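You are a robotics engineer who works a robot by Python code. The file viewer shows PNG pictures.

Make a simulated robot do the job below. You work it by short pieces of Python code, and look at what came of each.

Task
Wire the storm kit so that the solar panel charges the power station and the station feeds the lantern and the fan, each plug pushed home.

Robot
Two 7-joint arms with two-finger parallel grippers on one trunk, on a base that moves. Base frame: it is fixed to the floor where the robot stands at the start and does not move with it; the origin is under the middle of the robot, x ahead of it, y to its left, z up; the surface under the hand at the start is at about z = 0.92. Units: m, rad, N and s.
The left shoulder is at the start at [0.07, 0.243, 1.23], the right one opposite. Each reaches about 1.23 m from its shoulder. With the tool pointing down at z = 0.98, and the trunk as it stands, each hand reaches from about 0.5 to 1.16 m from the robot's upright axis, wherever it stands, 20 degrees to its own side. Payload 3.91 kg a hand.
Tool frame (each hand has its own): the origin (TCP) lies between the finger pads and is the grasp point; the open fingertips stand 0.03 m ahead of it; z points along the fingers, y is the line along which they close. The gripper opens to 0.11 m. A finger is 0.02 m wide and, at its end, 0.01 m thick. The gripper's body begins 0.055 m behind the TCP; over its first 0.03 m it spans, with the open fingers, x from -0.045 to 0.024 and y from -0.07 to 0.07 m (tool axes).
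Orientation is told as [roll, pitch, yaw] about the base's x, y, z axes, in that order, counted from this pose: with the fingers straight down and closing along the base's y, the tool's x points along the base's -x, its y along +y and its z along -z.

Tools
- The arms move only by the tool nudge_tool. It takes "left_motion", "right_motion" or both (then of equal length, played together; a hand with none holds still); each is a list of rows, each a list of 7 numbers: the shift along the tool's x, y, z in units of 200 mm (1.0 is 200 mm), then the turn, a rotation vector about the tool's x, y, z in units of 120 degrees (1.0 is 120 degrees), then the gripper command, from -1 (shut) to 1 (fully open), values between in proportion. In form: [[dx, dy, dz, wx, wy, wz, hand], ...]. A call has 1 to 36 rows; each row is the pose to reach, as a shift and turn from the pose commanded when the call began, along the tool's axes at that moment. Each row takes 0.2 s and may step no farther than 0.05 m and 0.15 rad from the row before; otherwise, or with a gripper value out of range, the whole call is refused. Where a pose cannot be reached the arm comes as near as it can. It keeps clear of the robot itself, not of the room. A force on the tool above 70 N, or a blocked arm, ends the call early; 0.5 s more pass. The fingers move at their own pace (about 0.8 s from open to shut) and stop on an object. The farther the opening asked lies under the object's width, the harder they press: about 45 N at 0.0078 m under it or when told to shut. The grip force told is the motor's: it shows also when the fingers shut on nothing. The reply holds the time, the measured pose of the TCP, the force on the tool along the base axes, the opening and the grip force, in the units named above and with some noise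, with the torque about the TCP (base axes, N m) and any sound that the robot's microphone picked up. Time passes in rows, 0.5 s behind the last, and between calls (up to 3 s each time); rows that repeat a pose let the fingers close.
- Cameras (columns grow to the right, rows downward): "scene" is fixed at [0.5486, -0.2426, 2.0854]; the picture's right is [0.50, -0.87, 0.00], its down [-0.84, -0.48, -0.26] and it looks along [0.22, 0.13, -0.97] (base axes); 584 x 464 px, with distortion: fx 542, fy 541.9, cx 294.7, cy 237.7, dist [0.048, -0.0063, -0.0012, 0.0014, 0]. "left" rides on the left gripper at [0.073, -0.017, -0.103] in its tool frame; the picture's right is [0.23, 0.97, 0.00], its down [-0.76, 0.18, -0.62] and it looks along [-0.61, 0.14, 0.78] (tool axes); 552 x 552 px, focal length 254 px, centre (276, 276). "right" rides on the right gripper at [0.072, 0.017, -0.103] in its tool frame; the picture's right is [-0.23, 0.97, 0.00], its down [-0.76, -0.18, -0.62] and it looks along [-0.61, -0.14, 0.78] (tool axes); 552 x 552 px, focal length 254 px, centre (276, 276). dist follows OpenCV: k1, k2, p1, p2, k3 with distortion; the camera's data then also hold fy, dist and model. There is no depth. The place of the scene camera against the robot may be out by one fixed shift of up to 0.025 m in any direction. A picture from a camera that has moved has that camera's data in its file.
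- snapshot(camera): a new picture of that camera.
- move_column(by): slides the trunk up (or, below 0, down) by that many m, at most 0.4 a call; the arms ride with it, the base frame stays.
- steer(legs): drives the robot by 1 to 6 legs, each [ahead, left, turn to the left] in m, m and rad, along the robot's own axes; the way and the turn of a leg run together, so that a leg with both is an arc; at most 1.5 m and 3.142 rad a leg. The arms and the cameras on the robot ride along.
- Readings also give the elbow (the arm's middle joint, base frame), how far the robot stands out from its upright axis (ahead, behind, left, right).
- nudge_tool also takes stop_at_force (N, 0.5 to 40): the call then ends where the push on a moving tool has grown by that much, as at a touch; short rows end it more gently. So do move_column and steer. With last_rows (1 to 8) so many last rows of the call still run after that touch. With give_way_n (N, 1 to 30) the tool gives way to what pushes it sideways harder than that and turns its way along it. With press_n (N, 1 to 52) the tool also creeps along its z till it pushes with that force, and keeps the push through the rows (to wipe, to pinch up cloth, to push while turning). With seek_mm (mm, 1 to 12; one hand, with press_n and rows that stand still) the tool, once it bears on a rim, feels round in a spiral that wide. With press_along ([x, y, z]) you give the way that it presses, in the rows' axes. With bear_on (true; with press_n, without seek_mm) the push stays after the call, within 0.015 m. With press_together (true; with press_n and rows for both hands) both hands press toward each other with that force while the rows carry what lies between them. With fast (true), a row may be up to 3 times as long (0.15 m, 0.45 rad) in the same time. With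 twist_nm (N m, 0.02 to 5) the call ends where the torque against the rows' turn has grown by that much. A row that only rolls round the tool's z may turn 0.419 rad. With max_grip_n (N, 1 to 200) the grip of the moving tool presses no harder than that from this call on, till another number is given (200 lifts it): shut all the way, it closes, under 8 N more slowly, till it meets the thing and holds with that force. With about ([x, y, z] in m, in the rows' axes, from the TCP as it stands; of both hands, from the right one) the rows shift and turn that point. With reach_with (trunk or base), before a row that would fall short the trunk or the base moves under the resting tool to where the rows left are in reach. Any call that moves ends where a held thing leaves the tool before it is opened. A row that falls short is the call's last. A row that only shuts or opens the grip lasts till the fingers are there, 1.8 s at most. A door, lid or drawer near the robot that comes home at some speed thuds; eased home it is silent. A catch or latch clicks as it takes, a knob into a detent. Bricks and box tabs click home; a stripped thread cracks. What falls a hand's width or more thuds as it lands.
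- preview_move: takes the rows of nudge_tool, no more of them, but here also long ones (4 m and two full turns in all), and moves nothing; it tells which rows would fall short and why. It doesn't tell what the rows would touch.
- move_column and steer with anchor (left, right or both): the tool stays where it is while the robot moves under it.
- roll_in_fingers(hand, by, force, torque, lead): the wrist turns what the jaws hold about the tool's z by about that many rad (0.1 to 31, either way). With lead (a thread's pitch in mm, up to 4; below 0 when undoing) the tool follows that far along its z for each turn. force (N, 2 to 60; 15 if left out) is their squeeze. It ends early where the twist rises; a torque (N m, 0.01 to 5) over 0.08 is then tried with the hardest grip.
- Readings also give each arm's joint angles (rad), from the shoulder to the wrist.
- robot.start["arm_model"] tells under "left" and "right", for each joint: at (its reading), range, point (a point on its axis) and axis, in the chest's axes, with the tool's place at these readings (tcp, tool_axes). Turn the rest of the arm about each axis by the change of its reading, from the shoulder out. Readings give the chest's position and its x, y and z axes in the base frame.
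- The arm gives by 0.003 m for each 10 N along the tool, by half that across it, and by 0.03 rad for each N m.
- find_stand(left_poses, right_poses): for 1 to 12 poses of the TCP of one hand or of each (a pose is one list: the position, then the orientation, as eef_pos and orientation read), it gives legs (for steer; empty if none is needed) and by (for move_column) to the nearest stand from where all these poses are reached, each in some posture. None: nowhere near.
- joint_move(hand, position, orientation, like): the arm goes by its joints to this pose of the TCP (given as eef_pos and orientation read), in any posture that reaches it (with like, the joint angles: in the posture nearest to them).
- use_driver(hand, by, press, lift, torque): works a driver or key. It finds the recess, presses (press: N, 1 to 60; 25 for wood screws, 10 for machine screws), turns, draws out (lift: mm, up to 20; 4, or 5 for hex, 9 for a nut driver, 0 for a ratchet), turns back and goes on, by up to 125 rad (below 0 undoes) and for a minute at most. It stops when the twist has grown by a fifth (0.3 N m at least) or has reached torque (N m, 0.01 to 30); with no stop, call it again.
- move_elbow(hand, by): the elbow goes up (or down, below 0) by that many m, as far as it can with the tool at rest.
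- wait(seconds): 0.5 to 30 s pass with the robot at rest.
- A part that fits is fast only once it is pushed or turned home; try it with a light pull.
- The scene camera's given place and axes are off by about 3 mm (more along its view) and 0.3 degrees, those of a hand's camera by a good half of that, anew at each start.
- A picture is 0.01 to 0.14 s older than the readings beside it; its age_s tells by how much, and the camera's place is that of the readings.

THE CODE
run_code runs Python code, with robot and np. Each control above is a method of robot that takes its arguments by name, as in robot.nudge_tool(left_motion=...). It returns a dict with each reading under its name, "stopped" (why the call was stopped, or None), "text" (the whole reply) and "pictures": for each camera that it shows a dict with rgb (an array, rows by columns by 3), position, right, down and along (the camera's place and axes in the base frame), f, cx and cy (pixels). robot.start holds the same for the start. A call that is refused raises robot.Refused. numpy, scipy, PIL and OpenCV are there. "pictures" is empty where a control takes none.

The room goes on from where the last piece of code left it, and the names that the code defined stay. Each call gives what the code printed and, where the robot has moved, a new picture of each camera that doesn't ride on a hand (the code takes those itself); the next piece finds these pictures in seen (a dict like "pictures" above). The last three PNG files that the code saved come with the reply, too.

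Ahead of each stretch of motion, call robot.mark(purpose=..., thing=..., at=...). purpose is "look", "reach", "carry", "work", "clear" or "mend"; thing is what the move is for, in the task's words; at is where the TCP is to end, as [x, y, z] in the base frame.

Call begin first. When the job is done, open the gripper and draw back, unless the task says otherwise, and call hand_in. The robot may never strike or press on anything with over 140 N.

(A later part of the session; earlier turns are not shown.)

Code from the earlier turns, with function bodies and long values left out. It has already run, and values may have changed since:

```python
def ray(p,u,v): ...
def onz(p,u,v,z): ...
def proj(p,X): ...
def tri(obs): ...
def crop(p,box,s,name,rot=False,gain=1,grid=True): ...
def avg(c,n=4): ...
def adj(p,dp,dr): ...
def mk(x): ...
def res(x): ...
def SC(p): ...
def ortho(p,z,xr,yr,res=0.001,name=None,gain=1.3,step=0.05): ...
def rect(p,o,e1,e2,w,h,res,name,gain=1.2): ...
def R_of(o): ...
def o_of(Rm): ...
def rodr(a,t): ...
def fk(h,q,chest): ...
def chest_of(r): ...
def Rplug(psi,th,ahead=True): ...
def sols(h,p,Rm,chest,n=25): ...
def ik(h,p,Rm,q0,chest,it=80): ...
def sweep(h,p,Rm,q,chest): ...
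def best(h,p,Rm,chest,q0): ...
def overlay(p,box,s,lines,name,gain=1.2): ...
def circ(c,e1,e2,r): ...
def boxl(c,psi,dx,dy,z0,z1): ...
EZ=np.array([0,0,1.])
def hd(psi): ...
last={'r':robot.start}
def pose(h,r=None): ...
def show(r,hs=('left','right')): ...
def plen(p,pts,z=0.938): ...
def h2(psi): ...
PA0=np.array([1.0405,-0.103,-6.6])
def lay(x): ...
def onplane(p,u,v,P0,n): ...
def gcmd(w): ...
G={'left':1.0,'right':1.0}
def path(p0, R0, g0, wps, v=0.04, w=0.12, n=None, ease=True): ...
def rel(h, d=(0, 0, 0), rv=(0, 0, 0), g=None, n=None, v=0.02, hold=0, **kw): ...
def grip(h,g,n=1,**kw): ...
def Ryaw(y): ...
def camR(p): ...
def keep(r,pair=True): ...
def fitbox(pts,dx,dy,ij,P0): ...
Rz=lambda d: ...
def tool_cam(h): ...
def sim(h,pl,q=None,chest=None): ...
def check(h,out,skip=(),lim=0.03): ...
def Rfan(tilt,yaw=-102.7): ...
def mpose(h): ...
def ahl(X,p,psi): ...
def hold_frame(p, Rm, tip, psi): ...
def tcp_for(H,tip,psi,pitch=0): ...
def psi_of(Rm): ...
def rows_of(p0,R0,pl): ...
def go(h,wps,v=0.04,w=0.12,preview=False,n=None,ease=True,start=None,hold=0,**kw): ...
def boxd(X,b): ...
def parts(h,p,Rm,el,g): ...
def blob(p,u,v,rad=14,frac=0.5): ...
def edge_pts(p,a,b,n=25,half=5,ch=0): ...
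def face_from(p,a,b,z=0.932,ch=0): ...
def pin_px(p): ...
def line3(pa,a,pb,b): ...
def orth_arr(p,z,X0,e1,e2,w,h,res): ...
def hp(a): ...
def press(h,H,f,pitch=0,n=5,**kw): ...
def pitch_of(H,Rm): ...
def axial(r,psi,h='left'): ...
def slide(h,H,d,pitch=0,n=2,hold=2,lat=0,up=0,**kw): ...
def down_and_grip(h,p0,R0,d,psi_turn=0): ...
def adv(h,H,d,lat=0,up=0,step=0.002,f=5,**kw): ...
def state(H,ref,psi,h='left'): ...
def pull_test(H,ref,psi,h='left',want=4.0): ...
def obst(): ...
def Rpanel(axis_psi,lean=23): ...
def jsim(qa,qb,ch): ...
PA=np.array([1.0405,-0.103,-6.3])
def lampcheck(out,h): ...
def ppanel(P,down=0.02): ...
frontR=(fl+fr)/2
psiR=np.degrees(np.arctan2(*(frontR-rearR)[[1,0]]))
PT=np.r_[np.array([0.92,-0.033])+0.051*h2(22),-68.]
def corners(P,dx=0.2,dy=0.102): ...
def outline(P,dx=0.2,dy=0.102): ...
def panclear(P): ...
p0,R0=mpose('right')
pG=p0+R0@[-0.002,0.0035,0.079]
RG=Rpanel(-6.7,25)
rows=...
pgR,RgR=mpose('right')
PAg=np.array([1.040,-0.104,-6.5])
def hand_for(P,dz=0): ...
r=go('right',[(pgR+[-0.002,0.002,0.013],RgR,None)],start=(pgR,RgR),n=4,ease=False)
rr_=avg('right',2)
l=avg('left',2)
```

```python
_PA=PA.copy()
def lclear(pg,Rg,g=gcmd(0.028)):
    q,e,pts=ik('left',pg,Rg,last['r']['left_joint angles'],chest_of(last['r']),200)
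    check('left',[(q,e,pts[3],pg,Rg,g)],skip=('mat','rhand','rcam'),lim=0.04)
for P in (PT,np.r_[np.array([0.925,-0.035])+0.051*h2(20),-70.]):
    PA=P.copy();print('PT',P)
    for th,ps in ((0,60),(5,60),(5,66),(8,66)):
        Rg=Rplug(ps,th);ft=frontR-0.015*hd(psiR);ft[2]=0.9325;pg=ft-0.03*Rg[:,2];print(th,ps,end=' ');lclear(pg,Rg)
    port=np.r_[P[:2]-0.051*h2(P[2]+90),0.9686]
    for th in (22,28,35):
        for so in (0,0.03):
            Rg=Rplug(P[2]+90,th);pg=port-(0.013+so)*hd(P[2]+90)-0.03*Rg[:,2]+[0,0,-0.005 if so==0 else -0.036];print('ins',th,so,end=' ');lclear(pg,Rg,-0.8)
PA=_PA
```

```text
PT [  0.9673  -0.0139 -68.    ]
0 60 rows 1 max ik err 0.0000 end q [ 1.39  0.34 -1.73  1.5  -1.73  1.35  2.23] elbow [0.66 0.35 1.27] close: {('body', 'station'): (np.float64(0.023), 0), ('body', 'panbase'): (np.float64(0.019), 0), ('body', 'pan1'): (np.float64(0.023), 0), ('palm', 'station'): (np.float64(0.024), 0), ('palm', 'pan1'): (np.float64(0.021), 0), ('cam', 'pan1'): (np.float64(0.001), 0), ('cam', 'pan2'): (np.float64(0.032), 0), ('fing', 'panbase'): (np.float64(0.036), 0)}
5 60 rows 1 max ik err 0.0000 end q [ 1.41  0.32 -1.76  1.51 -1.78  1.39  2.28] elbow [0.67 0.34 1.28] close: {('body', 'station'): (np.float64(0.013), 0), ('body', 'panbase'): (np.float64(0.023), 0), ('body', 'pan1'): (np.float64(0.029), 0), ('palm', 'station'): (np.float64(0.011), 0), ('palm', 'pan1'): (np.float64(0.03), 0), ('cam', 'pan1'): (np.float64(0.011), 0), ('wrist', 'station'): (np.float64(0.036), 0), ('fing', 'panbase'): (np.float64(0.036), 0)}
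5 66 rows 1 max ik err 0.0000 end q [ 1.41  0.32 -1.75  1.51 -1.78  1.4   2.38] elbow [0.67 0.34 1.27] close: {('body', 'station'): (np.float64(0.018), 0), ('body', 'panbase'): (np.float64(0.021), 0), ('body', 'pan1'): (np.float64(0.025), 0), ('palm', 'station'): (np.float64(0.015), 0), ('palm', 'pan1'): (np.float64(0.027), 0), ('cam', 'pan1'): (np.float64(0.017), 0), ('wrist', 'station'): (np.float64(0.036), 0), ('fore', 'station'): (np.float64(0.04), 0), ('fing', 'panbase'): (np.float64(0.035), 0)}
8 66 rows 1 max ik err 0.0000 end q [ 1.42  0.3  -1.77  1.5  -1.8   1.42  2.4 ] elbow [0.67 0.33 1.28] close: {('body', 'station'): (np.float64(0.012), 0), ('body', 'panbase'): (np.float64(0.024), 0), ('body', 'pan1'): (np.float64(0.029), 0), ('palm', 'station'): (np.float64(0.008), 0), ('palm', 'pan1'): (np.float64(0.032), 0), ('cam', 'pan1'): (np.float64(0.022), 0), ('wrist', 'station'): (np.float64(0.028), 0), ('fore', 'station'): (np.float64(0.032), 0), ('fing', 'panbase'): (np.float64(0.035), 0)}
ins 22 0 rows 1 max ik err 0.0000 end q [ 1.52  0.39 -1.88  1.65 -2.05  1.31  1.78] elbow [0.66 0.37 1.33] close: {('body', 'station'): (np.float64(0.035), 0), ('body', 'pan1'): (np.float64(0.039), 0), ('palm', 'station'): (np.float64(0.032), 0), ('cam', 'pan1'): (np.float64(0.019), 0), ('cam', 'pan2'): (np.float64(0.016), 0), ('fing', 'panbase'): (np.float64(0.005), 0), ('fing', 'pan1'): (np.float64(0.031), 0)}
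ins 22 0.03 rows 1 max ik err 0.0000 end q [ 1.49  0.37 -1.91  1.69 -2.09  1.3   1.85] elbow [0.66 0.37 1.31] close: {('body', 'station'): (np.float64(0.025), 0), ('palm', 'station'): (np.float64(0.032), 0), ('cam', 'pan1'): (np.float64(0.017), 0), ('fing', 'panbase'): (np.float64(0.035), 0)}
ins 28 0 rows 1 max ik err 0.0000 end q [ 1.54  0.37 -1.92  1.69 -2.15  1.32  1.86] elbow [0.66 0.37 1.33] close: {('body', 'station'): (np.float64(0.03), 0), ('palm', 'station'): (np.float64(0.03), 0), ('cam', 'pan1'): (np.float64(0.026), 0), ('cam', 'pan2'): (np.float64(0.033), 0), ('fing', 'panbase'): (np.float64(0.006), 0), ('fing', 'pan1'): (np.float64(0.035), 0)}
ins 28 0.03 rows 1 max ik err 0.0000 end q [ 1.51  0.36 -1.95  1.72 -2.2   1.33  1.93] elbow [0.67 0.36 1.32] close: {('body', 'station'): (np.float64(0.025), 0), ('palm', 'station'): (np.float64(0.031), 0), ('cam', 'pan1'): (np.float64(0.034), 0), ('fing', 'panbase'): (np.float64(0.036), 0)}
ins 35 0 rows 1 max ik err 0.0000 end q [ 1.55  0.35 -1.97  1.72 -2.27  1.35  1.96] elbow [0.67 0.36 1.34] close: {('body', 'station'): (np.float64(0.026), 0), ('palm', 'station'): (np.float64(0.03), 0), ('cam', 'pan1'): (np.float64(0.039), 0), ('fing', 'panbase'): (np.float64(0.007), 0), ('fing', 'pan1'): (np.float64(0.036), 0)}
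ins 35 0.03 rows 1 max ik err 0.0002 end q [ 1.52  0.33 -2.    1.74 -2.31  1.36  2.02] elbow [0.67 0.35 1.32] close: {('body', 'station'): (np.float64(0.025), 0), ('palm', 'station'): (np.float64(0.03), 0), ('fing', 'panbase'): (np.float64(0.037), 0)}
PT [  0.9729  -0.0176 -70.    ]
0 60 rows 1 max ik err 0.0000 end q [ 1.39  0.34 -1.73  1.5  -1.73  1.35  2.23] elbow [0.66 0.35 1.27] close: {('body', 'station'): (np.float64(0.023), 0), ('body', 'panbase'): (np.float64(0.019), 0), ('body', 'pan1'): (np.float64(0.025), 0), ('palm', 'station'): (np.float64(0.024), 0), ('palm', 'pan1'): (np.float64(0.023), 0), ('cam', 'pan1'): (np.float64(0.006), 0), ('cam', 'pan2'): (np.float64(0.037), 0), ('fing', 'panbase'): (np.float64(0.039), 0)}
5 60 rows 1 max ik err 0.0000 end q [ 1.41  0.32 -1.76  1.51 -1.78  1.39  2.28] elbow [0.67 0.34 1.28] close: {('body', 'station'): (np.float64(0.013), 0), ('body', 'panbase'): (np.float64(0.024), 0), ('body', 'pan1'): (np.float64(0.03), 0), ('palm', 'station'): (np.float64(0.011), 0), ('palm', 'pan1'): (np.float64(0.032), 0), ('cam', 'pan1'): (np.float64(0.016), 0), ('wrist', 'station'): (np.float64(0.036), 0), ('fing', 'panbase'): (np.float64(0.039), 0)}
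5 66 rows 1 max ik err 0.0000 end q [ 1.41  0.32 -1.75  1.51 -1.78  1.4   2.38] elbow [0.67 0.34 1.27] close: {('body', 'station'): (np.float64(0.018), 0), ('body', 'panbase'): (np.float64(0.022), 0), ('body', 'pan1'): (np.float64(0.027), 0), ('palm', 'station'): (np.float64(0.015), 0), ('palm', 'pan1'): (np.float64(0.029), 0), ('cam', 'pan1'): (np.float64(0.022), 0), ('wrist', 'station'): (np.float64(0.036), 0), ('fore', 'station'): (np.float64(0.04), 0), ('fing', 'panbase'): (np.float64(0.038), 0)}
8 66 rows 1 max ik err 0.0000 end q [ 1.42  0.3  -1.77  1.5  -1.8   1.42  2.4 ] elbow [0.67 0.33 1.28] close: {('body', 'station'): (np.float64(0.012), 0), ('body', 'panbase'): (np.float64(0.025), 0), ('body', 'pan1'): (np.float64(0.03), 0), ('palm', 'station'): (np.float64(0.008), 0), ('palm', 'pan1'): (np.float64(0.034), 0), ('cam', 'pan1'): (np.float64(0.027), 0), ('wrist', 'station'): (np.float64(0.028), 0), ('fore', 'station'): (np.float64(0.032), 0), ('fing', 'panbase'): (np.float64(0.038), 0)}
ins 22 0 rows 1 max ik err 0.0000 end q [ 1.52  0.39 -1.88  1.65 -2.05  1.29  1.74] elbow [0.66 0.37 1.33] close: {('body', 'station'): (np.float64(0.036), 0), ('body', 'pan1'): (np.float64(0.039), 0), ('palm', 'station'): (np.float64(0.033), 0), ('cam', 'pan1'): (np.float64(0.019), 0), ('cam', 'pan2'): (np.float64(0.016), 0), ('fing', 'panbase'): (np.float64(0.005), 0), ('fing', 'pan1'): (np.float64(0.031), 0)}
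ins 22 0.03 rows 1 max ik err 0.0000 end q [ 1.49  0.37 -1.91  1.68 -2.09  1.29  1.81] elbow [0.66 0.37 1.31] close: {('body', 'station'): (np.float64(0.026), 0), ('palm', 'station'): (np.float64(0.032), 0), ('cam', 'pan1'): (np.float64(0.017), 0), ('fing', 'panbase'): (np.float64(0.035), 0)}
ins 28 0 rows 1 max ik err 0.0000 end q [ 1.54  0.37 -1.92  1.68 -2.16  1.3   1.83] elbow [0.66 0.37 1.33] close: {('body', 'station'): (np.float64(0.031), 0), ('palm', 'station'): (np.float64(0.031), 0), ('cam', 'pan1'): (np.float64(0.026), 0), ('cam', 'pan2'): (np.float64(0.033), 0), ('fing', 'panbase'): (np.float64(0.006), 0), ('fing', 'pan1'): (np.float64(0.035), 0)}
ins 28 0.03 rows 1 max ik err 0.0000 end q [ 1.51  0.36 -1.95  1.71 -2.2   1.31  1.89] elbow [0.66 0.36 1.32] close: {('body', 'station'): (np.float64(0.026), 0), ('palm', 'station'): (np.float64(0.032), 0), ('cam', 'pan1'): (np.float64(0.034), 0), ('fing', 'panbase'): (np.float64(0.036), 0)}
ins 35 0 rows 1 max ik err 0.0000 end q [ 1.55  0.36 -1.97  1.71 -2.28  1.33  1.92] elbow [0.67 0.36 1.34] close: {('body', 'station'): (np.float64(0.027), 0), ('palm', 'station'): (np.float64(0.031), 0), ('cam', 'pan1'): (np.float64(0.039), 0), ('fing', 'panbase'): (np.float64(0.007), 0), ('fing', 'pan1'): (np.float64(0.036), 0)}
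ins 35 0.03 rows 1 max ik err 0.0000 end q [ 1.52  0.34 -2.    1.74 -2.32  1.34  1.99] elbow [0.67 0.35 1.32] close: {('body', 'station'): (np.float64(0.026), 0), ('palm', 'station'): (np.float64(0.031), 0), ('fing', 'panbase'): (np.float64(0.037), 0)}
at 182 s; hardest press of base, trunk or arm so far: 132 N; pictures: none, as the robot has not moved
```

```python
PT=np.r_[np.array([0.925,-0.035])+0.051*h2(20),-70.]
PW=[np.array([1.028,-0.08,-10]),np.array([1.019,-0.04,-34]),np.array([0.997,-0.021,-58]),PT]
st=(pgR+[-0.002,0.002,0.013],RgR)
wp=[(*hand_for(P,dz),None) for P,dz in zip(PW,(0.014,0.014,0.012,0.005))]
r=go('right',wp,start=st,v=0.025,w=0.1);show(r,['right'])
print(mpose('right')[0]-hand_for(PT)[0])
```

```text
t 185.4 stopped: None
  right [ 1.0032 -0.0077  1.1532] [-24.8  -0.5 -70.1] F [-0.4, -0.6, -12.2] T [0.13, -0.36, -0.02] w 0.008 gf 45.4 
     q [1.609, 0.122, -1.728, 0.927, -1.271, 1.854, -1.094] el [0.6897, -0.3147, 1.3826]
  | right joints allow a turn about the tool's z of: [4.189, -1.745]
  | hardest press of base, trunk or arm so far: 132 N
  | stops so far: 3, the hardest at 84 N
[-0.0002  0.002   0.0037]
at 185 s; hardest press of base, trunk or arm so far: 132 N; pictures: scene
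```

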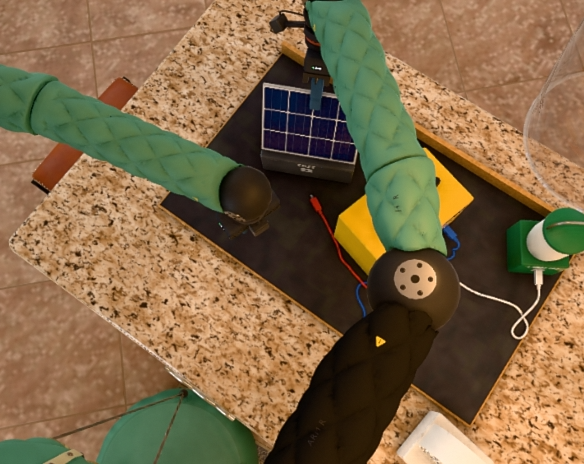

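```python
p0,R0=mpose('right')
r=go('right',[(p0+[0,0,-0.009],R0,None)],start=(p0,R0),n=5,ease=False,stop_at_force=16);show(r,['right'])
print(mpose('right')[0]-hand_for(PT)[0])
l=avg('left',3);crop(l,(330,0,552,340),3,'a.png',gain=1.5);L2=l
```

```text
t 186.7 stopped: None
  right [ 1.0058 -0.0091  1.1489] [-25.    0.1 -70.3] F [5.3, -3.6, -1.4] T [0.37, -0.17, -0.08] w 0.008 gf 44.8 
     q [1.6, 0.117, -1.724, 0.909, -1.267, 1.854, -1.103] el [0.6869, -0.3129, 1.3837]
  | right joints allow a turn about the tool's z of: [4.189, -1.745]
  | hardest press of base, trunk or arm so far: 132 N
  | stops so far: 3, the hardest at 84 N
[ 0.0013  0.0006 -0.0003]
at 187 s; hardest press of base, trunk or arm so far: 132 N; pictures: scene, a.png
```

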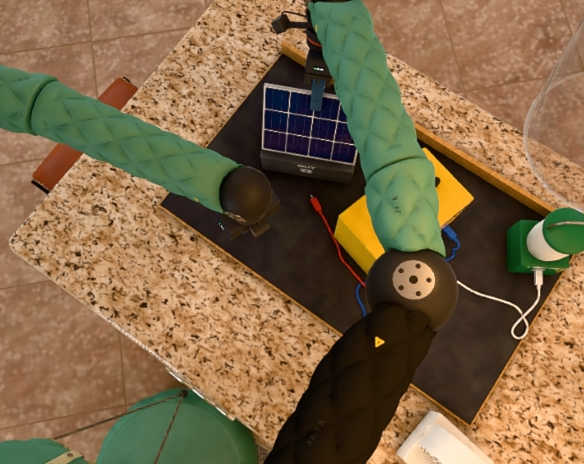

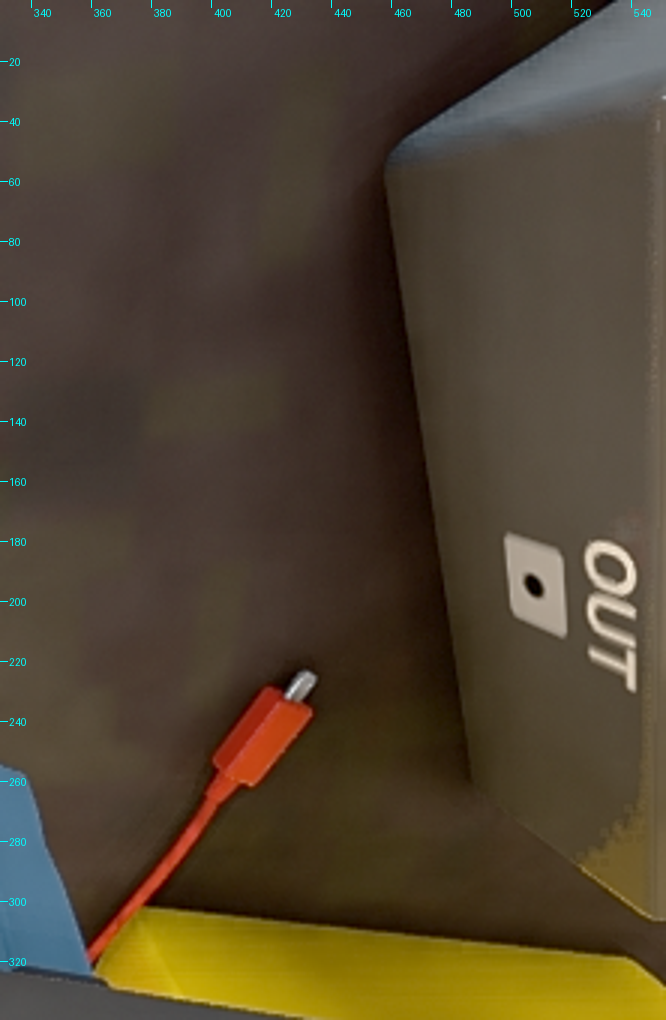

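```python
robot.mark(purpose='work',thing='solar panel (hold it down)',at=[float(x) for x in mpose('right')[0]])
p0,R0=mpose('right')
r=keep(robot.nudge_tool(right_motion=[[0,0,0,0,0,0,-1]]*2,press_n=12,press_along=[float(x) for x in R0.T@[0,0,-1]],bear_on=True));show(r,['right'])
PA=PT.copy()
L2=avg('left',3)
u,v,wt,o_=blob(L2,507.5,194.5,9);port0=onz(L2,u,v,0.9686);print(u,v,port0)
print(face_from(L2,(460,80),(484,245)))
def armgap(out):
    r=last['r'];pr,Rr=pose('right');wr=pr+Rr@[0,0,-0.19];er=np.array(r['right_elbow']);A=wr+(er-wr)*np.linspace(0,1,30)[:,None];m=9
    for q,e,el,p,Rm,g in out:
        wl=p+Rm@[0,0,-0.19];B=wl+(el-wl)*np.linspace(0,1,30)[:,None];m=min(m,np.linalg.norm(A[:,None]-B[None],axis=2).min()-0.115)
    return round(m,3)
Rg=Rplug(64,5);ft=frontR-0.016*hd(psiR);ft[2]=0.9325;pg=ft-0.03*Rg[:,2];print(pg)
p0,R0=mpose('left')
wp=[(np.array([0.825,-0.072,1.003]),Rg,gcmd(0.032)),(np.array([0.862,-0.086,0.985]),Rg,None),(np.r_[pg[:2],0.981],Rg,None)]
o=sim('left',path(p0,R0,G['left'],wp,v=0.03));check('left',o,skip=('mat','rhand','rcam'));print(armgap(o))
```

```text
t 187.3 stopped: None
  right [ 1.0059 -0.0091  1.1489] [-25.    0.1 -70.3] F [2.9, -4.0, 0.4] T [0.34, -0.22, -0.11] w 0.008 gf 45.0 
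     q [1.6, 0.117, -1.724, 0.908, -1.267, 1.855, -1.105] el [0.6914, -0.3139, 1.3799]
  | right joints allow a turn about the tool's z of: [4.189, -1.745]
  | hardest press of base, trunk or arm so far: 132 N
  | stops so far: 3, the hardest at 84 N
507.55767372963226 195.06124814838668 [ 0.9257 -0.0359  0.9686]
(array([ 0.9208, -0.0224,  0.932 ]), array([ 0.3375, -0.9413, -0.    ]), np.float64(0.0001185802712797392))
[ 0.8758 -0.0897  0.9624]
rows 8 max ik err 0.0001 end q [ 1.43  0.32 -1.75  1.52 -1.76  1.41  2.35] elbow [0.67 0.34 1.29] close: {('body', 'station'): (np.float64(0.013), 5), ('palm', 'station'): (np.float64(0.013), 5), ('body', 'pan1'): (np.float64(0.029), 7), ('cam', 'pan1'): (np.float64(0.023), 7)}
0.068
at 187 s; hardest press of base, trunk or arm so far: 132 N; pictures: scene
```

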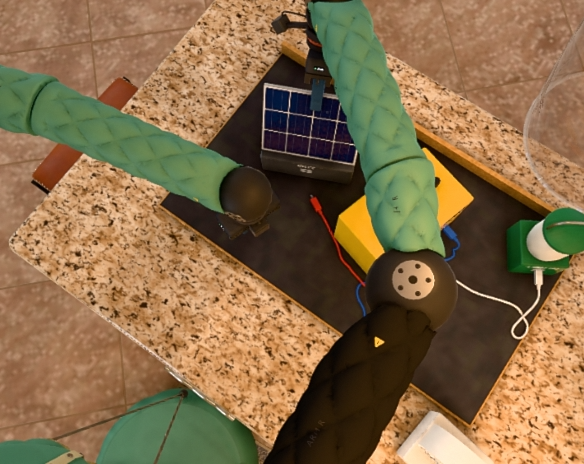

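```python
p0,R0=mpose('right')
r=keep(robot.nudge_tool(right_motion=[[0,0,0,0,0,0,-1]]*2,press_n=23,press_along=[float(x) for x in R0.T@[0,0,-1]],bear_on=True));show(r,['right'])
robot.mark(purpose='reach',thing='red plug (free end)',at=[float(x) for x in pg])
p0,R0=mpose('left')
wp=[(np.array([0.825,-0.066,1.003]),Rg,gcmd(0.032)),(np.array([0.864,-0.082,0.987]),Rg,None),(np.r_[pg[:2],0.981],Rg,None)]
r=go('left',wp,start=(p0,R0),v=0.03);show(r)
l=avg('left',3);crop(l,(150,60,480,340),3,'a.png',gain=1.4);L3=l;print(mpose('left')[0])
```

```text
t 187.9 stopped: None
  right [ 1.0059 -0.0091  1.1488] [-25.    0.1 -70.3] F [1.9, -4.7, 8.7] T [0.11, -0.37, -0.06] w 0.008 gf 44.6 
     q [1.599, 0.113, -1.724, 0.901, -1.269, 1.855, -1.108] el [0.6899, -0.3112, 1.3768]
  | right joints allow a turn about the tool's z of: [4.189, -1.745]
  | hardest press of base, trunk or arm so far: 132 N
  | stops so far: 3, the hardest at 84 N
t 190.7 stopped: None
  left [ 0.876  -0.0931  0.9819] [   0.     5.  -115.8] F [1.3, -0.2, -1.1] T [-0.02, 0.02, 0.03] w 0.0315 gf 0.0 
     q [1.428, 0.33, -1.73, 1.548, -1.78, 1.424, 2.368] el [0.6581, 0.3373, 1.2871]
  right [ 1.0059 -0.0091  1.1488] [-25.2   0.1 -70.3] F [0.3, -2.8, 7.8] T [0.02, -0.76, 0.03] w 0.008 gf 45.5 
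     q [1.599, 0.113, -1.724, 0.902, -1.269, 1.855, -1.108] el [0.6899, -0.3093, 1.3796]
  | left joints allow a turn about the tool's z of: [5.236, -0.698]
  | hardest press of base, trunk or arm so far: 132 N
  | stops so far: 3, the hardest at 84 N
[ 0.8764 -0.0916  0.9813]
at 191 s; hardest press of base, trunk or arm so far: 132 N; pictures: scene, a.png
```

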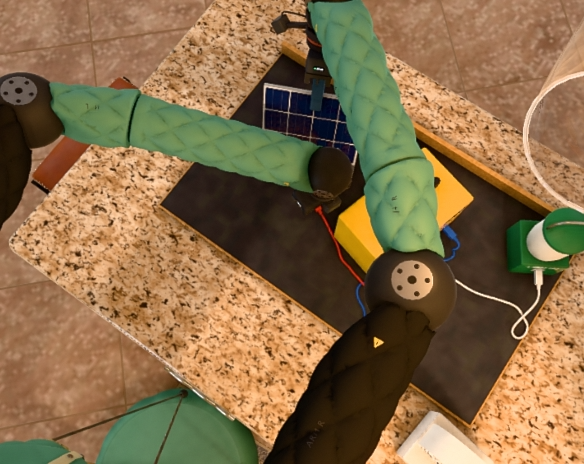

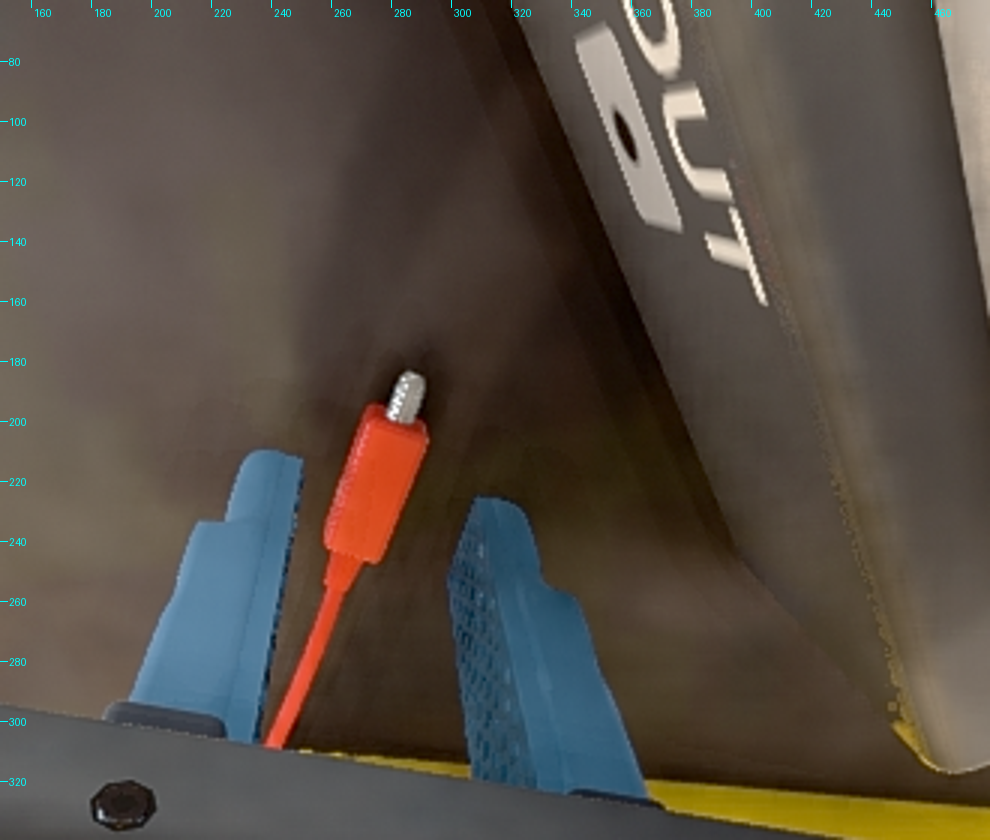

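```python
fl,fr,rl,rr2=[onz(L3,*q,0.945) for q in [(276.5,199),(292.3,205),(260,243),(276,247.5)]]
frontR=(fl+fr)/2;rearR=(rl+rr2)/2;psiR=np.degrees(np.arctan2(*(frontR-rearR)[[1,0]]));print(frontR,rearR,psiR)
p0,R0=mpose('left');Rg=Rplug(62,4.5);ft=frontR-0.015*hd(psiR);ft[2]=0.9338;pg=ft-0.03*Rg[:,2];print(pg-p0)
r=go('left',[(pg+[0,0,0.008],Rg,None),(pg,Rg,None)],start=(p0,R0),n=5,ease=False,stop_at_force=3);print(r['stopped'],r['left_force'],mpose('left')[0])
r=grip('left',-1);show(r,['left'])
l=avg('left',3);crop(l,(200,130,380,310),5,'a.png',gain=1.4);L4=l;print(mpose('left')[0])
```

```text
[ 0.8868 -0.0738  0.945 ] [ 0.8709 -0.0986  0.945 ] 57.47902476927325
[ 0.0012  0.0031 -0.0176]
None [-0.9, 0.7, -0.3] [ 0.8766 -0.0891  0.9653]
t 192.9 stopped: None
  left [ 0.8769 -0.09    0.9648] [  -0.1    4.3 -118.1] F [-0.2, 0.1, -0.4] T [-0.01, 0.03, -0.04] w 0.0117 gf 44.9 
     q [1.408, 0.333, -1.733, 1.536, -1.787, 1.398, 2.316] el [0.6579, 0.344, 1.2765]
  | left joints allow a turn about the tool's z of: [5.236, -0.698]
  | hardest press of base, trunk or arm so far: 132 N
  | stops so far: 3, the hardest at 84 N
[ 0.8771 -0.0899  0.9644]
at 193 s; hardest press of base, trunk or arm so far: 132 N; pictures: scene, a.png
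```

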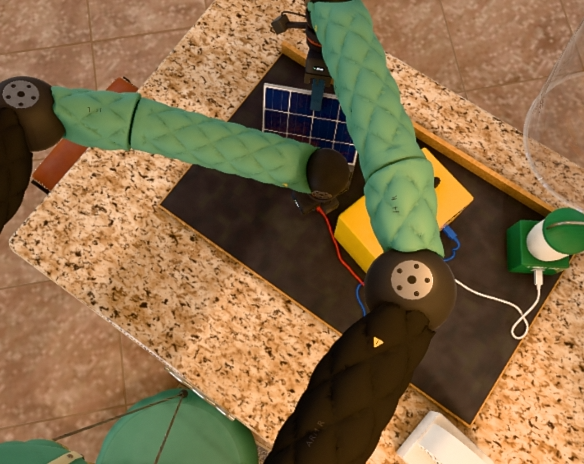

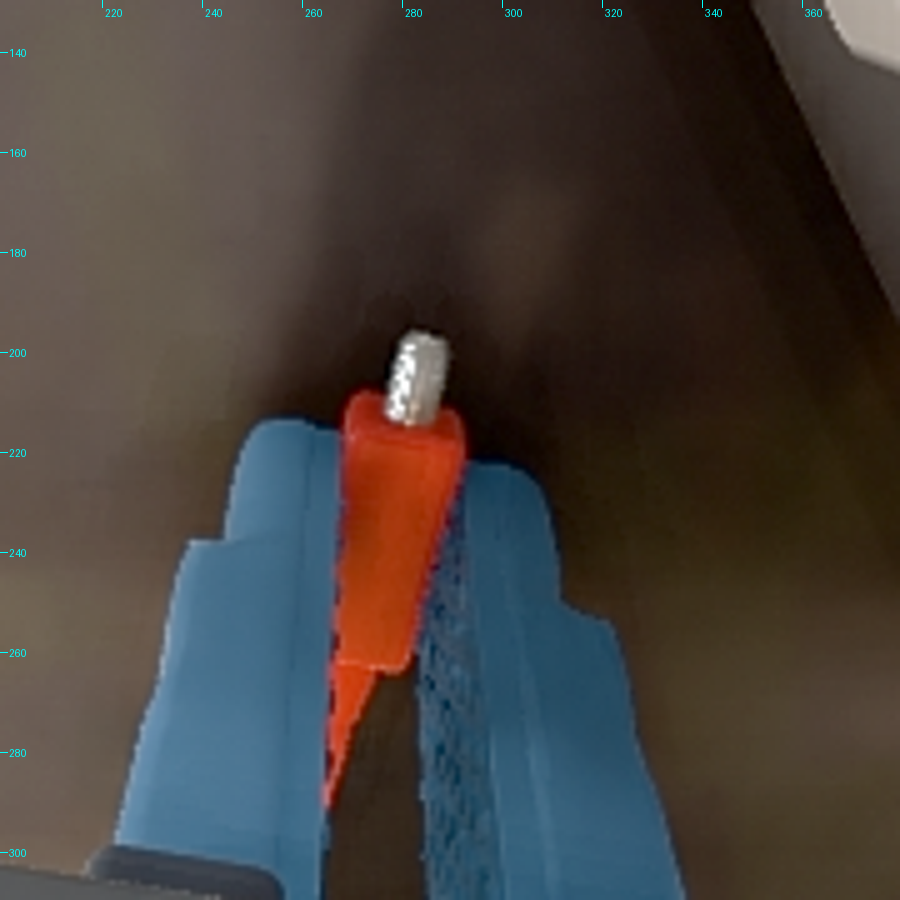

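```python
pg,Rg=mpose('left');PSI_P=19.7
tip=onz(L4,283.7,199,0.9385);H=hold_frame(pg,Rg,tip,psi_of(Rg));print(tip,H['tip'])
tipT=np.r_[port0[:2],0.9385]-0.044*hd(PSI_P);pT,RT=tcp_for(H,tipT,PSI_P+1)
pm=(pg+pT)/2+[-0.008,0.002,0.005]
wp=[(pm,Rplug(48,5),None),(pT,RT,None)]
o=sim('left',path(pg,Rg,-0.8,wp,v=0.02));check('left',o,skip=('mat','rhand','rcam'));print(armgap(o),pT)
R2=Rplug(PSI_P+1,35);p2=tipT-0.038*hd(PSI_P+1);p2[2]=0.9675
o2=sim('left',path(pT,RT,gcmd(0.028),[(p2,R2,None)]),o[-1][0]);check('left',o2,skip=('mat','rhand','rcam'));print(p2)
```

```text
[ 0.8883 -0.0677  0.9385] [ 0.0228 -0.0005  0.0277]
rows 8 max ik err 0.0002 end q [ 1.43  0.39 -1.79  1.6  -1.79  1.31  1.61] elbow [0.65 0.38 1.29] close: {('body', 'station'): (np.float64(0.015), 2), ('body', 'panbase'): (np.float64(0.028), 0), ('palm', 'station'): (np.float64(0.013), 0), ('cam', 'pan1'): (np.float64(-0.009), 7), ('cam', 'pan2'): (np.float64(0.021), 7)}
0.083 [ 0.8613 -0.06    0.9644]
rows 6 max ik err 0.0000 end q [ 1.5   0.34 -1.96  1.78 -2.33  1.4   2.  ] elbow [0.67 0.35 1.32] close: {('body', 'station'): (np.float64(0.023), 0), ('palm', 'station'): (np.float64(0.028), 0), ('cam', 'pan1'): (np.float64(-0.002), 0), ('cam', 'pan2'): (np.float64(0.028), 0)}
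[ 0.8487 -0.0642  0.9675]
at 193 s; hardest press of base, trunk or arm so far: 132 N; pictures: none, as the robot has not moved
```

```python
def plate_gap(out,P):
    n=hd(P[2]+90);b=np.r_[P[:2],0.997]-0.045*n;nn=-(np.cos(np.radians(25))*n-np.sin(np.radians(25))*EZ)
    return round(min(((p+Rm@[0.08,-0.017,-0.112])-b)@nn-0.022 for q,e,el,p,Rm,g in out),3)
pT,RT=tcp_for(H,tipT+[0,0,0.006],PSI_P+1,7)
wp=[(pm,Rplug(48,6),None),(pT,RT,None)]
o=sim('left',path(pg,Rg,-0.8,wp,v=0.02));check('left',o,skip=('mat','rhand','rcam','pan1','pan2'));print(plate_gap(o,PT),pT)
robot.mark(purpose='carry',thing='red plug (free end)',at=[float(x) for x in pT])
r=go('left',wp,start=(pg,Rg),v=0.02);show(r,['left'])
if not r['stopped']:
    r=grip('left',gcmd(0.026))
    p0,R0=mpose('left')
    robot.mark(purpose='reach',thing='red plug (leaning grip)',at=[float(x) for x in p2])
    r=go('left',[(p2,R2,gcmd(0.03))],start=(p0,R0),w=0.1);show(r,['left'])
l=avg('left',3);crop(l,(130,0,430,330),3,'a.png',gain=1.4);L5=l;print(mpose('left')[0])
```

```text
rows 8 max ik err 0.0001 end q [ 1.46  0.39 -1.83  1.65 -1.91  1.3   1.71] elbow [0.66 0.37 1.3 ] close: {('body', 'station'): (np.float64(0.012), 4), ('body', 'panbase'): (np.float64(0.028), 0), ('palm', 'station'): (np.float64(0.011), 3)}
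0.037 [ 0.8585 -0.0611  0.9672]
t 195.0 stopped: None
  left [ 0.8583 -0.0614  0.9675] [  -0.1   11.5 -159.2] F [0.0, -0.1, -1.0] T [0.03, -0.01, 0.01] w 0.0117 gf 45.1 
     q [1.484, 0.396, -1.845, 1.686, -1.909, 1.304, 1.735] el [0.6508, 0.3742, 1.3103]
  | left joints allow a turn about the tool's z of: [4.712, -1.396]
  | hardest press of base, trunk or arm so far: 132 N
  | stops so far: 3, the hardest at 84 N
t 197.1 stopped: None
  left [ 0.8503 -0.0638  0.9678] [   0.    34.7 -159.5] F [-0.2, -0.1, 0.7] T [0.01, -0.01, 0.02] w 0.0294 gf 0.1 
     q [1.527, 0.349, -1.97, 1.806, -2.32, 1.401, 2.018] el [0.6616, 0.3525, 1.327]
  | left joints allow a turn about the tool's z of: [5.236, -1.571]
  | hardest press of base, trunk or arm so far: 132 N
  | stops so far: 3, the hardest at 84 N
[ 0.8509 -0.0637  0.9681]
at 197 s; hardest press of base, trunk or arm so far: 132 N; pictures: scene, a.png
```

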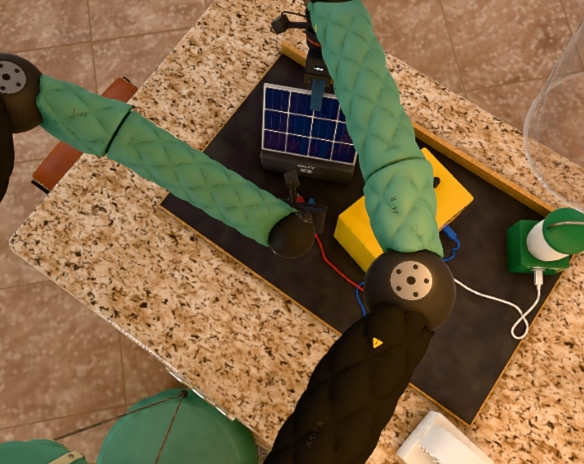

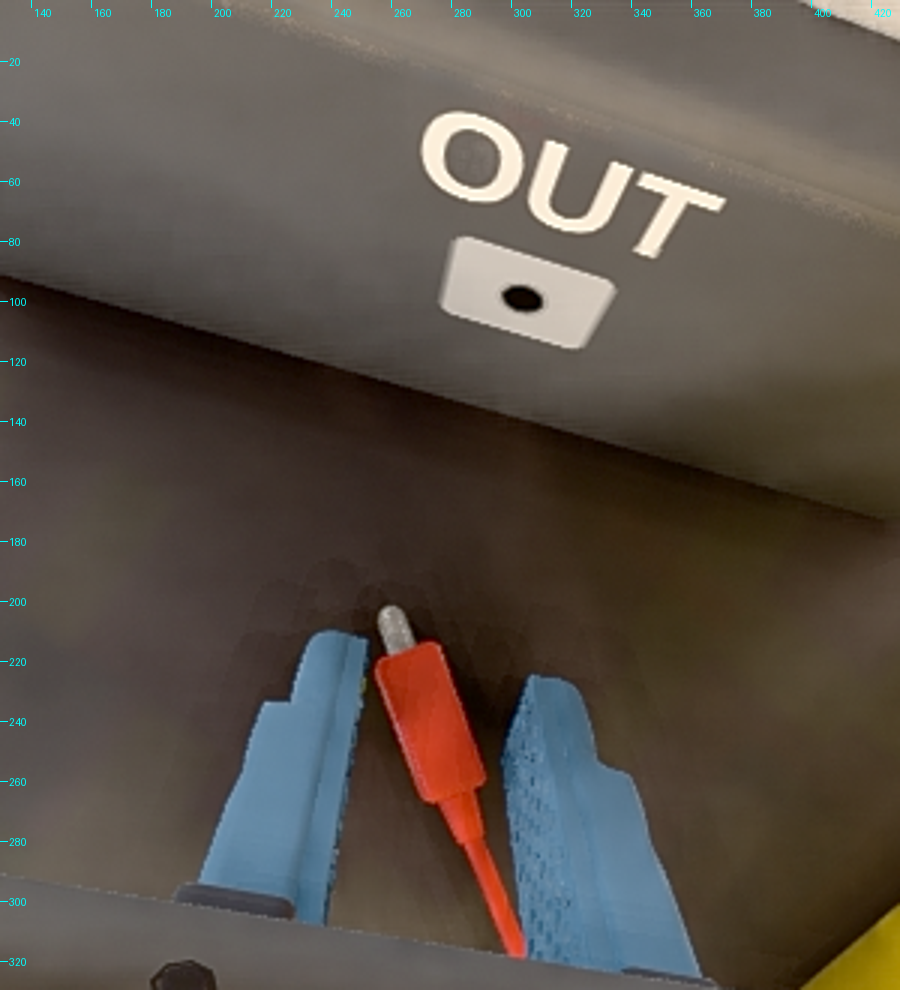

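```python
fl,fr,rl,rr2=[onz(L5,*q,0.945) for q in [(254.7,220),(276,213.5),(271,267),(291.5,260.5)]]
fR=(fl+fr)/2;rR=(rl+rr2)/2;print(fR,rR,np.degrees(np.arctan2(*(fR-rR)[[1,0]])),np.linalg.norm(fR-rR))
p0,R0=mpose('left');c=(fR+rR)/2;d=c-0.0145*hd(psi_of(R0))-p0;d[2]=0;print(d,ahl(c,p0,psi_of(R0)))
r=down_and_grip('left',p0,R0,d)
l=avg('left',3);crop(l,(200,60,380,310),4,'a.png',gain=1.4);L6=l;print(mpose('left')[0])
```

```text
[ 0.8722 -0.0477  0.945 ] [ 0.8536 -0.07    0.945 ] 50.27265634179604 0.028984178957956522
[-0.0015 -0.0002  0.    ] [ 0.013   0.0004 -0.0231]
stopped in row 5 (left hand): the force on the tool changed by as much as was asked; the commanded pose now lies on the row's line, as far along as the tool got [-0.9, 0.7, 1.2] [ 0.848  -0.0634  0.9624]
t 199.6 stopped: None
  left [ 0.8486 -0.0639  0.9626] [   0.    34.7 -159.5] F [-0.1, -1.1, 1.0] T [0.06, 0.0, 0.01] w 0.0118 gf 45.5 
     q [1.518, 0.346, -1.97, 1.803, -2.327, 1.4, 2.019] el [0.6601, 0.3523, 1.3221]
  | left joints allow a turn about the tool's z of: [5.236, -1.571]
  | hardest press of base, trunk or arm so far: 132 N
  | stops so far: 3, the hardest at 84 N
[ 0.848  -0.0639  0.9624]
at 200 s; hardest press of base, trunk or arm so far: 132 N; pictures: scene, a.png
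```

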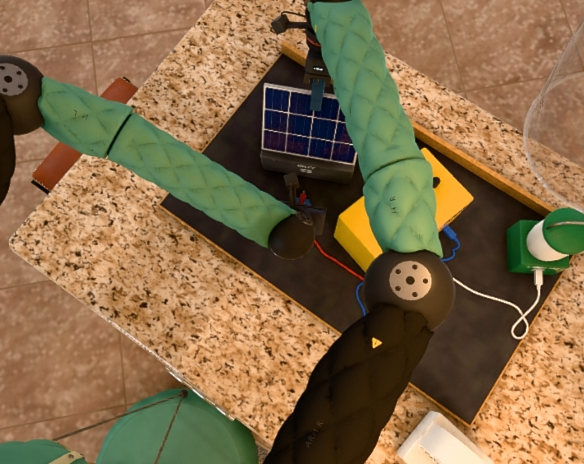

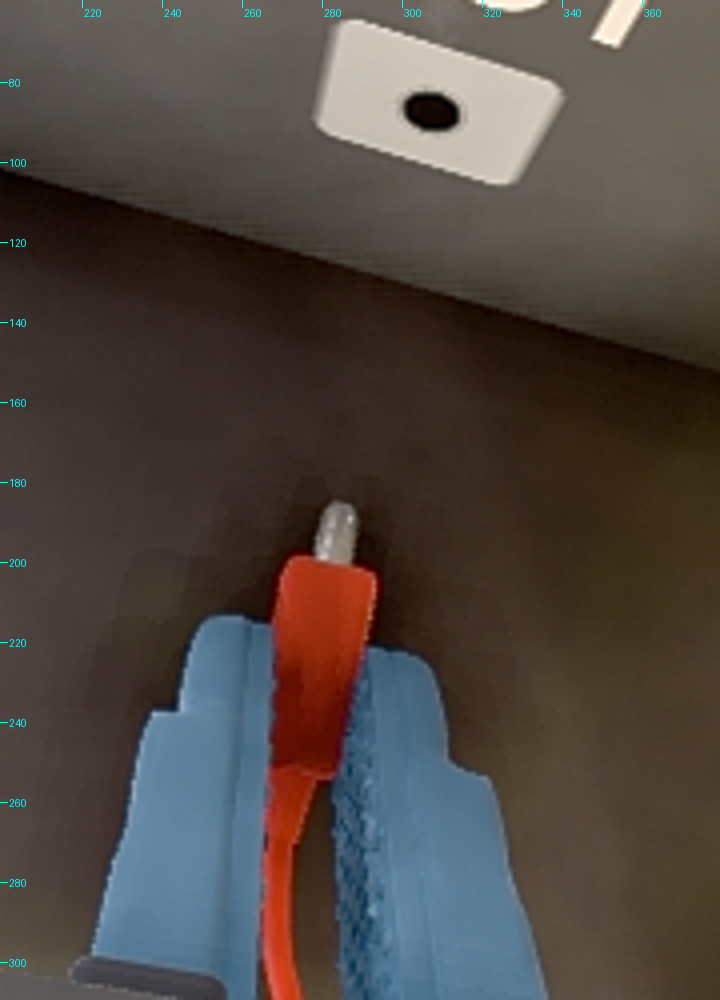

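```python
pg,Rg=mpose('left')
print([np.round(ahl(onz(L6,*q,0.945),pg,psi_of(Rg)),4) for q in [(270,198.5),(294,202),(267.5,251),(284,254)]])
tip=onz(L6,284.4,187.5,0.9385);H=hold_frame(pg,Rg,tip,psi_of(Rg));print(ahl(tip,pg,psi_of(Rg)))
u,v,wt,o_=blob(L6,307,87,12);portP=onz(L6,u,v,0.9686);print(u,v,portP,tri([(L6,u,v),(L2,507.56,195.06)]))
c,dv,res=face_from(L6,(150,88),(420,162));PSI_P=np.degrees(np.arctan2(dv[1],dv[0]))%180-90;print(c,PSI_P,res,(portP-c)@hd(PSI_P))
pT,RT=tcp_for(H,np.r_[portP[:2],0.9718]-0.012*hd(PSI_P),PSI_P);print(pT)
robot.mark(purpose='carry',thing='red plug to the solar panel OUT port',at=[float(x) for x in pT+0.02*hd(PSI_P)])
r=go('left',[((pg+pT)/2+[0,0,0.007]-0.004*hd(PSI_P),RT,None),(pT,RT,None)],start=(pg,Rg),v=0.012);show(r)
l=avg('left',3);crop(l,(220,110,360,270),6,'a.png',gain=1.4);L7=l;state(H,portP,PSI_P)
```

```text
[array([ 0.0349,  0.0073, -0.0174]), array([ 0.0359, -0.0064, -0.0174]), array([ 0.0059,  0.0032, -0.0174]), array([ 0.0061, -0.0064, -0.0174])]
[ 0.0445 -0.0003 -0.0239]
307.4023599215594 87.50674622462833 [ 0.9246 -0.034   0.9686] (array([ 0.9226, -0.0343,  0.9719]), [array([ 0.2, -0.5]), array([-0.4,  0. ])])
[ 0.9238 -0.032   0.932 ] 19.920801422097185 0.00023241972034186362 5.531647636060907e-05
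[ 0.8714 -0.053   0.9957]
t 201.2 stopped: None
  left [ 0.8713 -0.0533  0.9955] [  -0.1   35.1 -160.1] F [-0.2, 0.3, -0.7] T [-0.02, 0.01, 0.02] w 0.0118 gf 44.8 
     q [1.552, 0.372, -1.944, 1.794, -2.295, 1.393, 1.958] el [0.6565, 0.3669, 1.3381]
  right [ 1.0058 -0.0089  1.1487] [-25.2  -0.1 -70.2] F [0.4, -4.0, 11.6] T [0.23, 0.3, -0.08] w 0.008 gf 44.9 
     q [1.604, 0.112, -1.724, 0.899, -1.271, 1.861, -1.11] el [0.6882, -0.3083, 1.3784]
  | left joints allow a turn about the tool's z of: [5.236, -1.571]
  | hardest press of base, trunk or arm so far: 132 N
  | stops so far: 3, the hardest at 84 N
stop: None | F [-0.0858  0.3502 -0.7   ] | tip-ref [-0.0112  0.0002  0.0034] | psi 19.9 pitch 0.4 []
at 201 s; hardest press of base, trunk or arm so far: 132 N; pictures: scene, a.png
```

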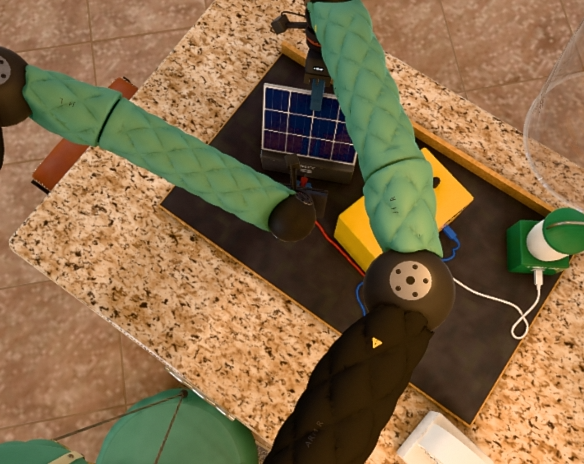

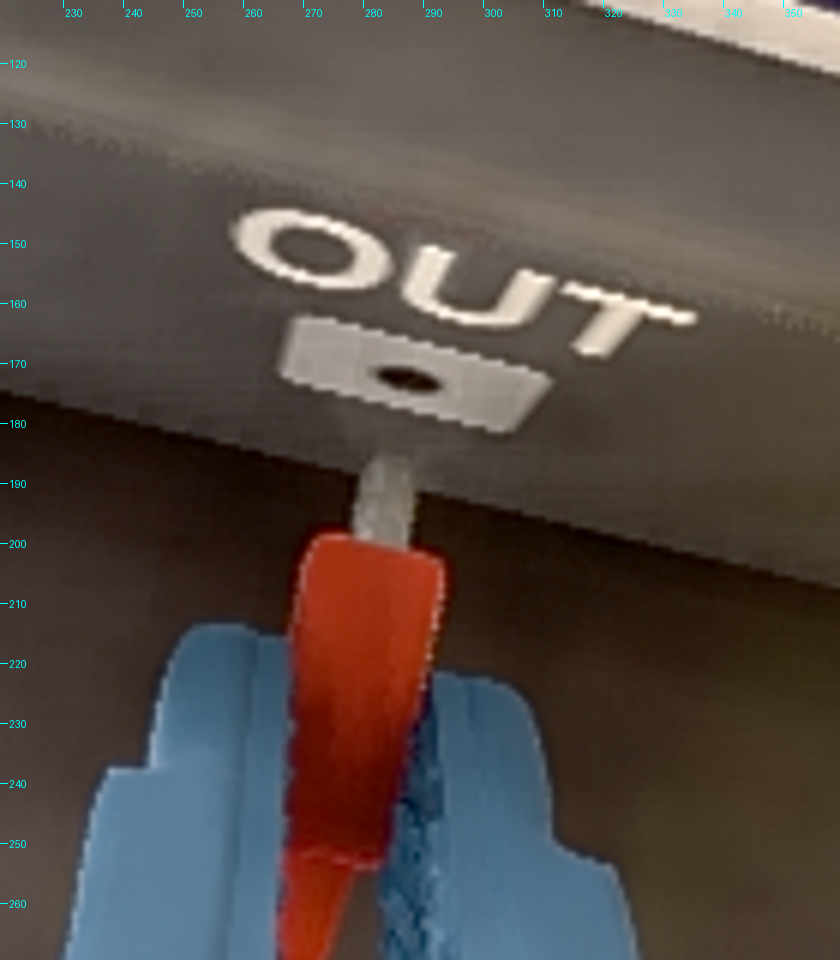

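```python
u7,v7,wt,o_=blob(L7,287.3,172.7,9);print(u7,v7)
X,res=tri([(L7,u7,v7),(L6,307.4,87.5),(L2,507.56,195.06)]);print(X,res)
X2,res=tri([(L7,u7,v7),(L6,307.4,87.5)]);print(X2,res)
p0,R0=mpose('left');tipn=p0+R0@H['tip']
hole=onz(L7,u7,v7,0.972);print(hole,ahl(hole,tipn,PSI_P), proj(L7,np.array([tipn,tipn+0.009*hd(PSI_P)])))
crop(L7,(265,160,310,210),18,'a.png',gain=1.4)
```

```text
287.60798731692586 172.8422618148875
[ 0.9225 -0.0345  0.9718] [array([-0.4, -0.7]), array([0.5, 0. ]), array([-0.6,  0.3])]
[ 0.9219 -0.0347  0.9728] [array([-0.5, -0.1]), array([0.6, 0.2])]
[ 0.9222 -0.0349  0.972 ] [ 0.0087 -0.0003 -0.    ] [[284.3785 187.5656]
 [287.2578 172.1961]]
at 201 s; hardest press of base, trunk or arm so far: 132 N; pictures: a.png
```

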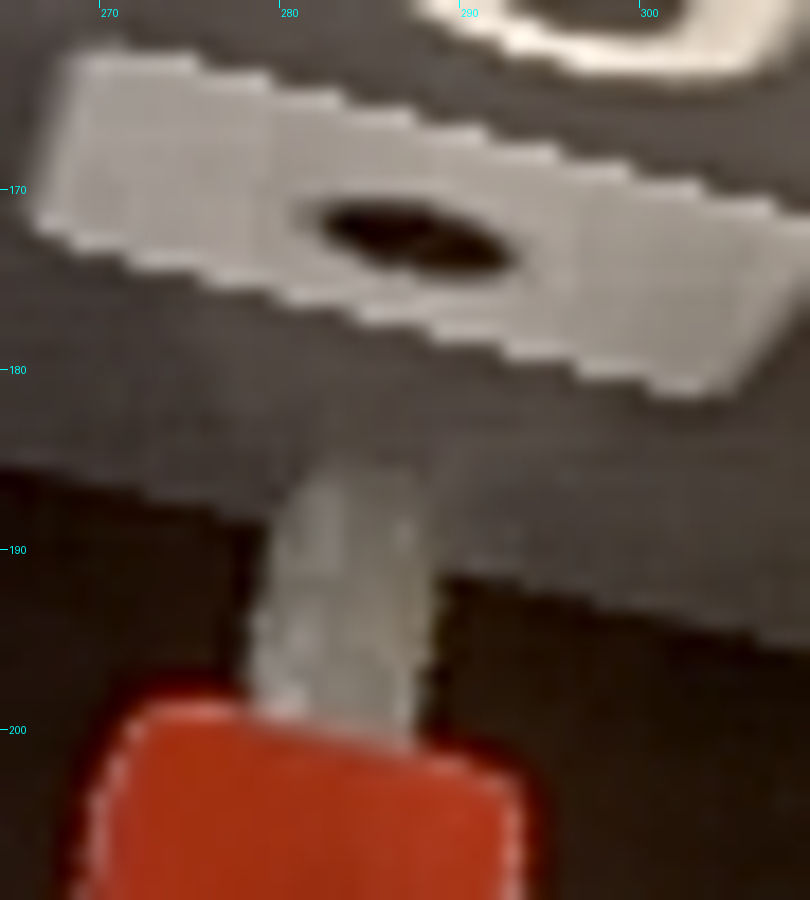

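```python
portP=hole.copy()
robot.mark(purpose='work',thing='red plug into the solar panel OUT port',at=[float(x) for x in p0+0.018*hd(PSI_P)])
r=adv('left',H,0.022,-0.0003,0.0004,f=9);state(H,portP,PSI_P);print(r['right_force'],r['right_ft_torque'])
l=avg('left',3);crop(l,(220,130,360,270),6,'a.png',gain=1.4)
```

```text
stop: stopped in row 9 (left hand): the force on the tool changed by as much | F [ 1.3844 -0.289   0.9   ] | tip-ref [0.0046 0.     0.0002] | psi 20.3 pitch 0.2 []
[-0.4, -4.5, 11.9] [0.1, -0.16, -0.01]
at 204 s; hardest press of base, trunk or arm so far: 132 N; pictures: scene, a.png
```

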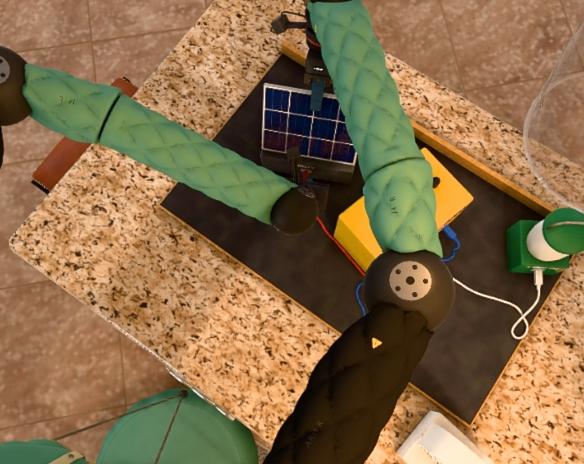

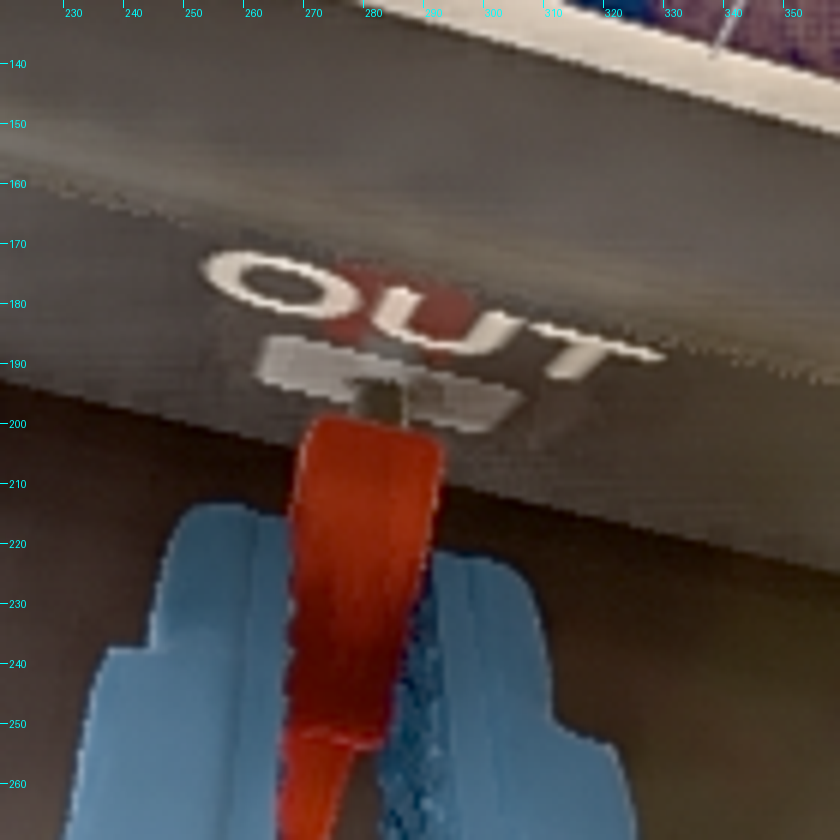

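```python
r=adv('left',H,0.012,0,0.0002,f=15);state(H,portP,PSI_P);print(r['right_force'],r['right_ft_torque'])
l=avg('left',3);crop(l,(220,130,360,270),6,'a.png',gain=1.4)
```

```text
stop: stopped in row 6 (left hand): the force on the tool changed by as much | F [-0.8802  0.2126  0.1   ] | tip-ref [0.0075 0.0005 0.0003] | psi 20.2 pitch 0.1 ['heard: snap']
[-1.4, -2.9, 11.5] [-0.07, -0.64, -0.01]
at 205 s; hardest press of base, trunk or arm so far: 132 N; pictures: scene, a.png
```

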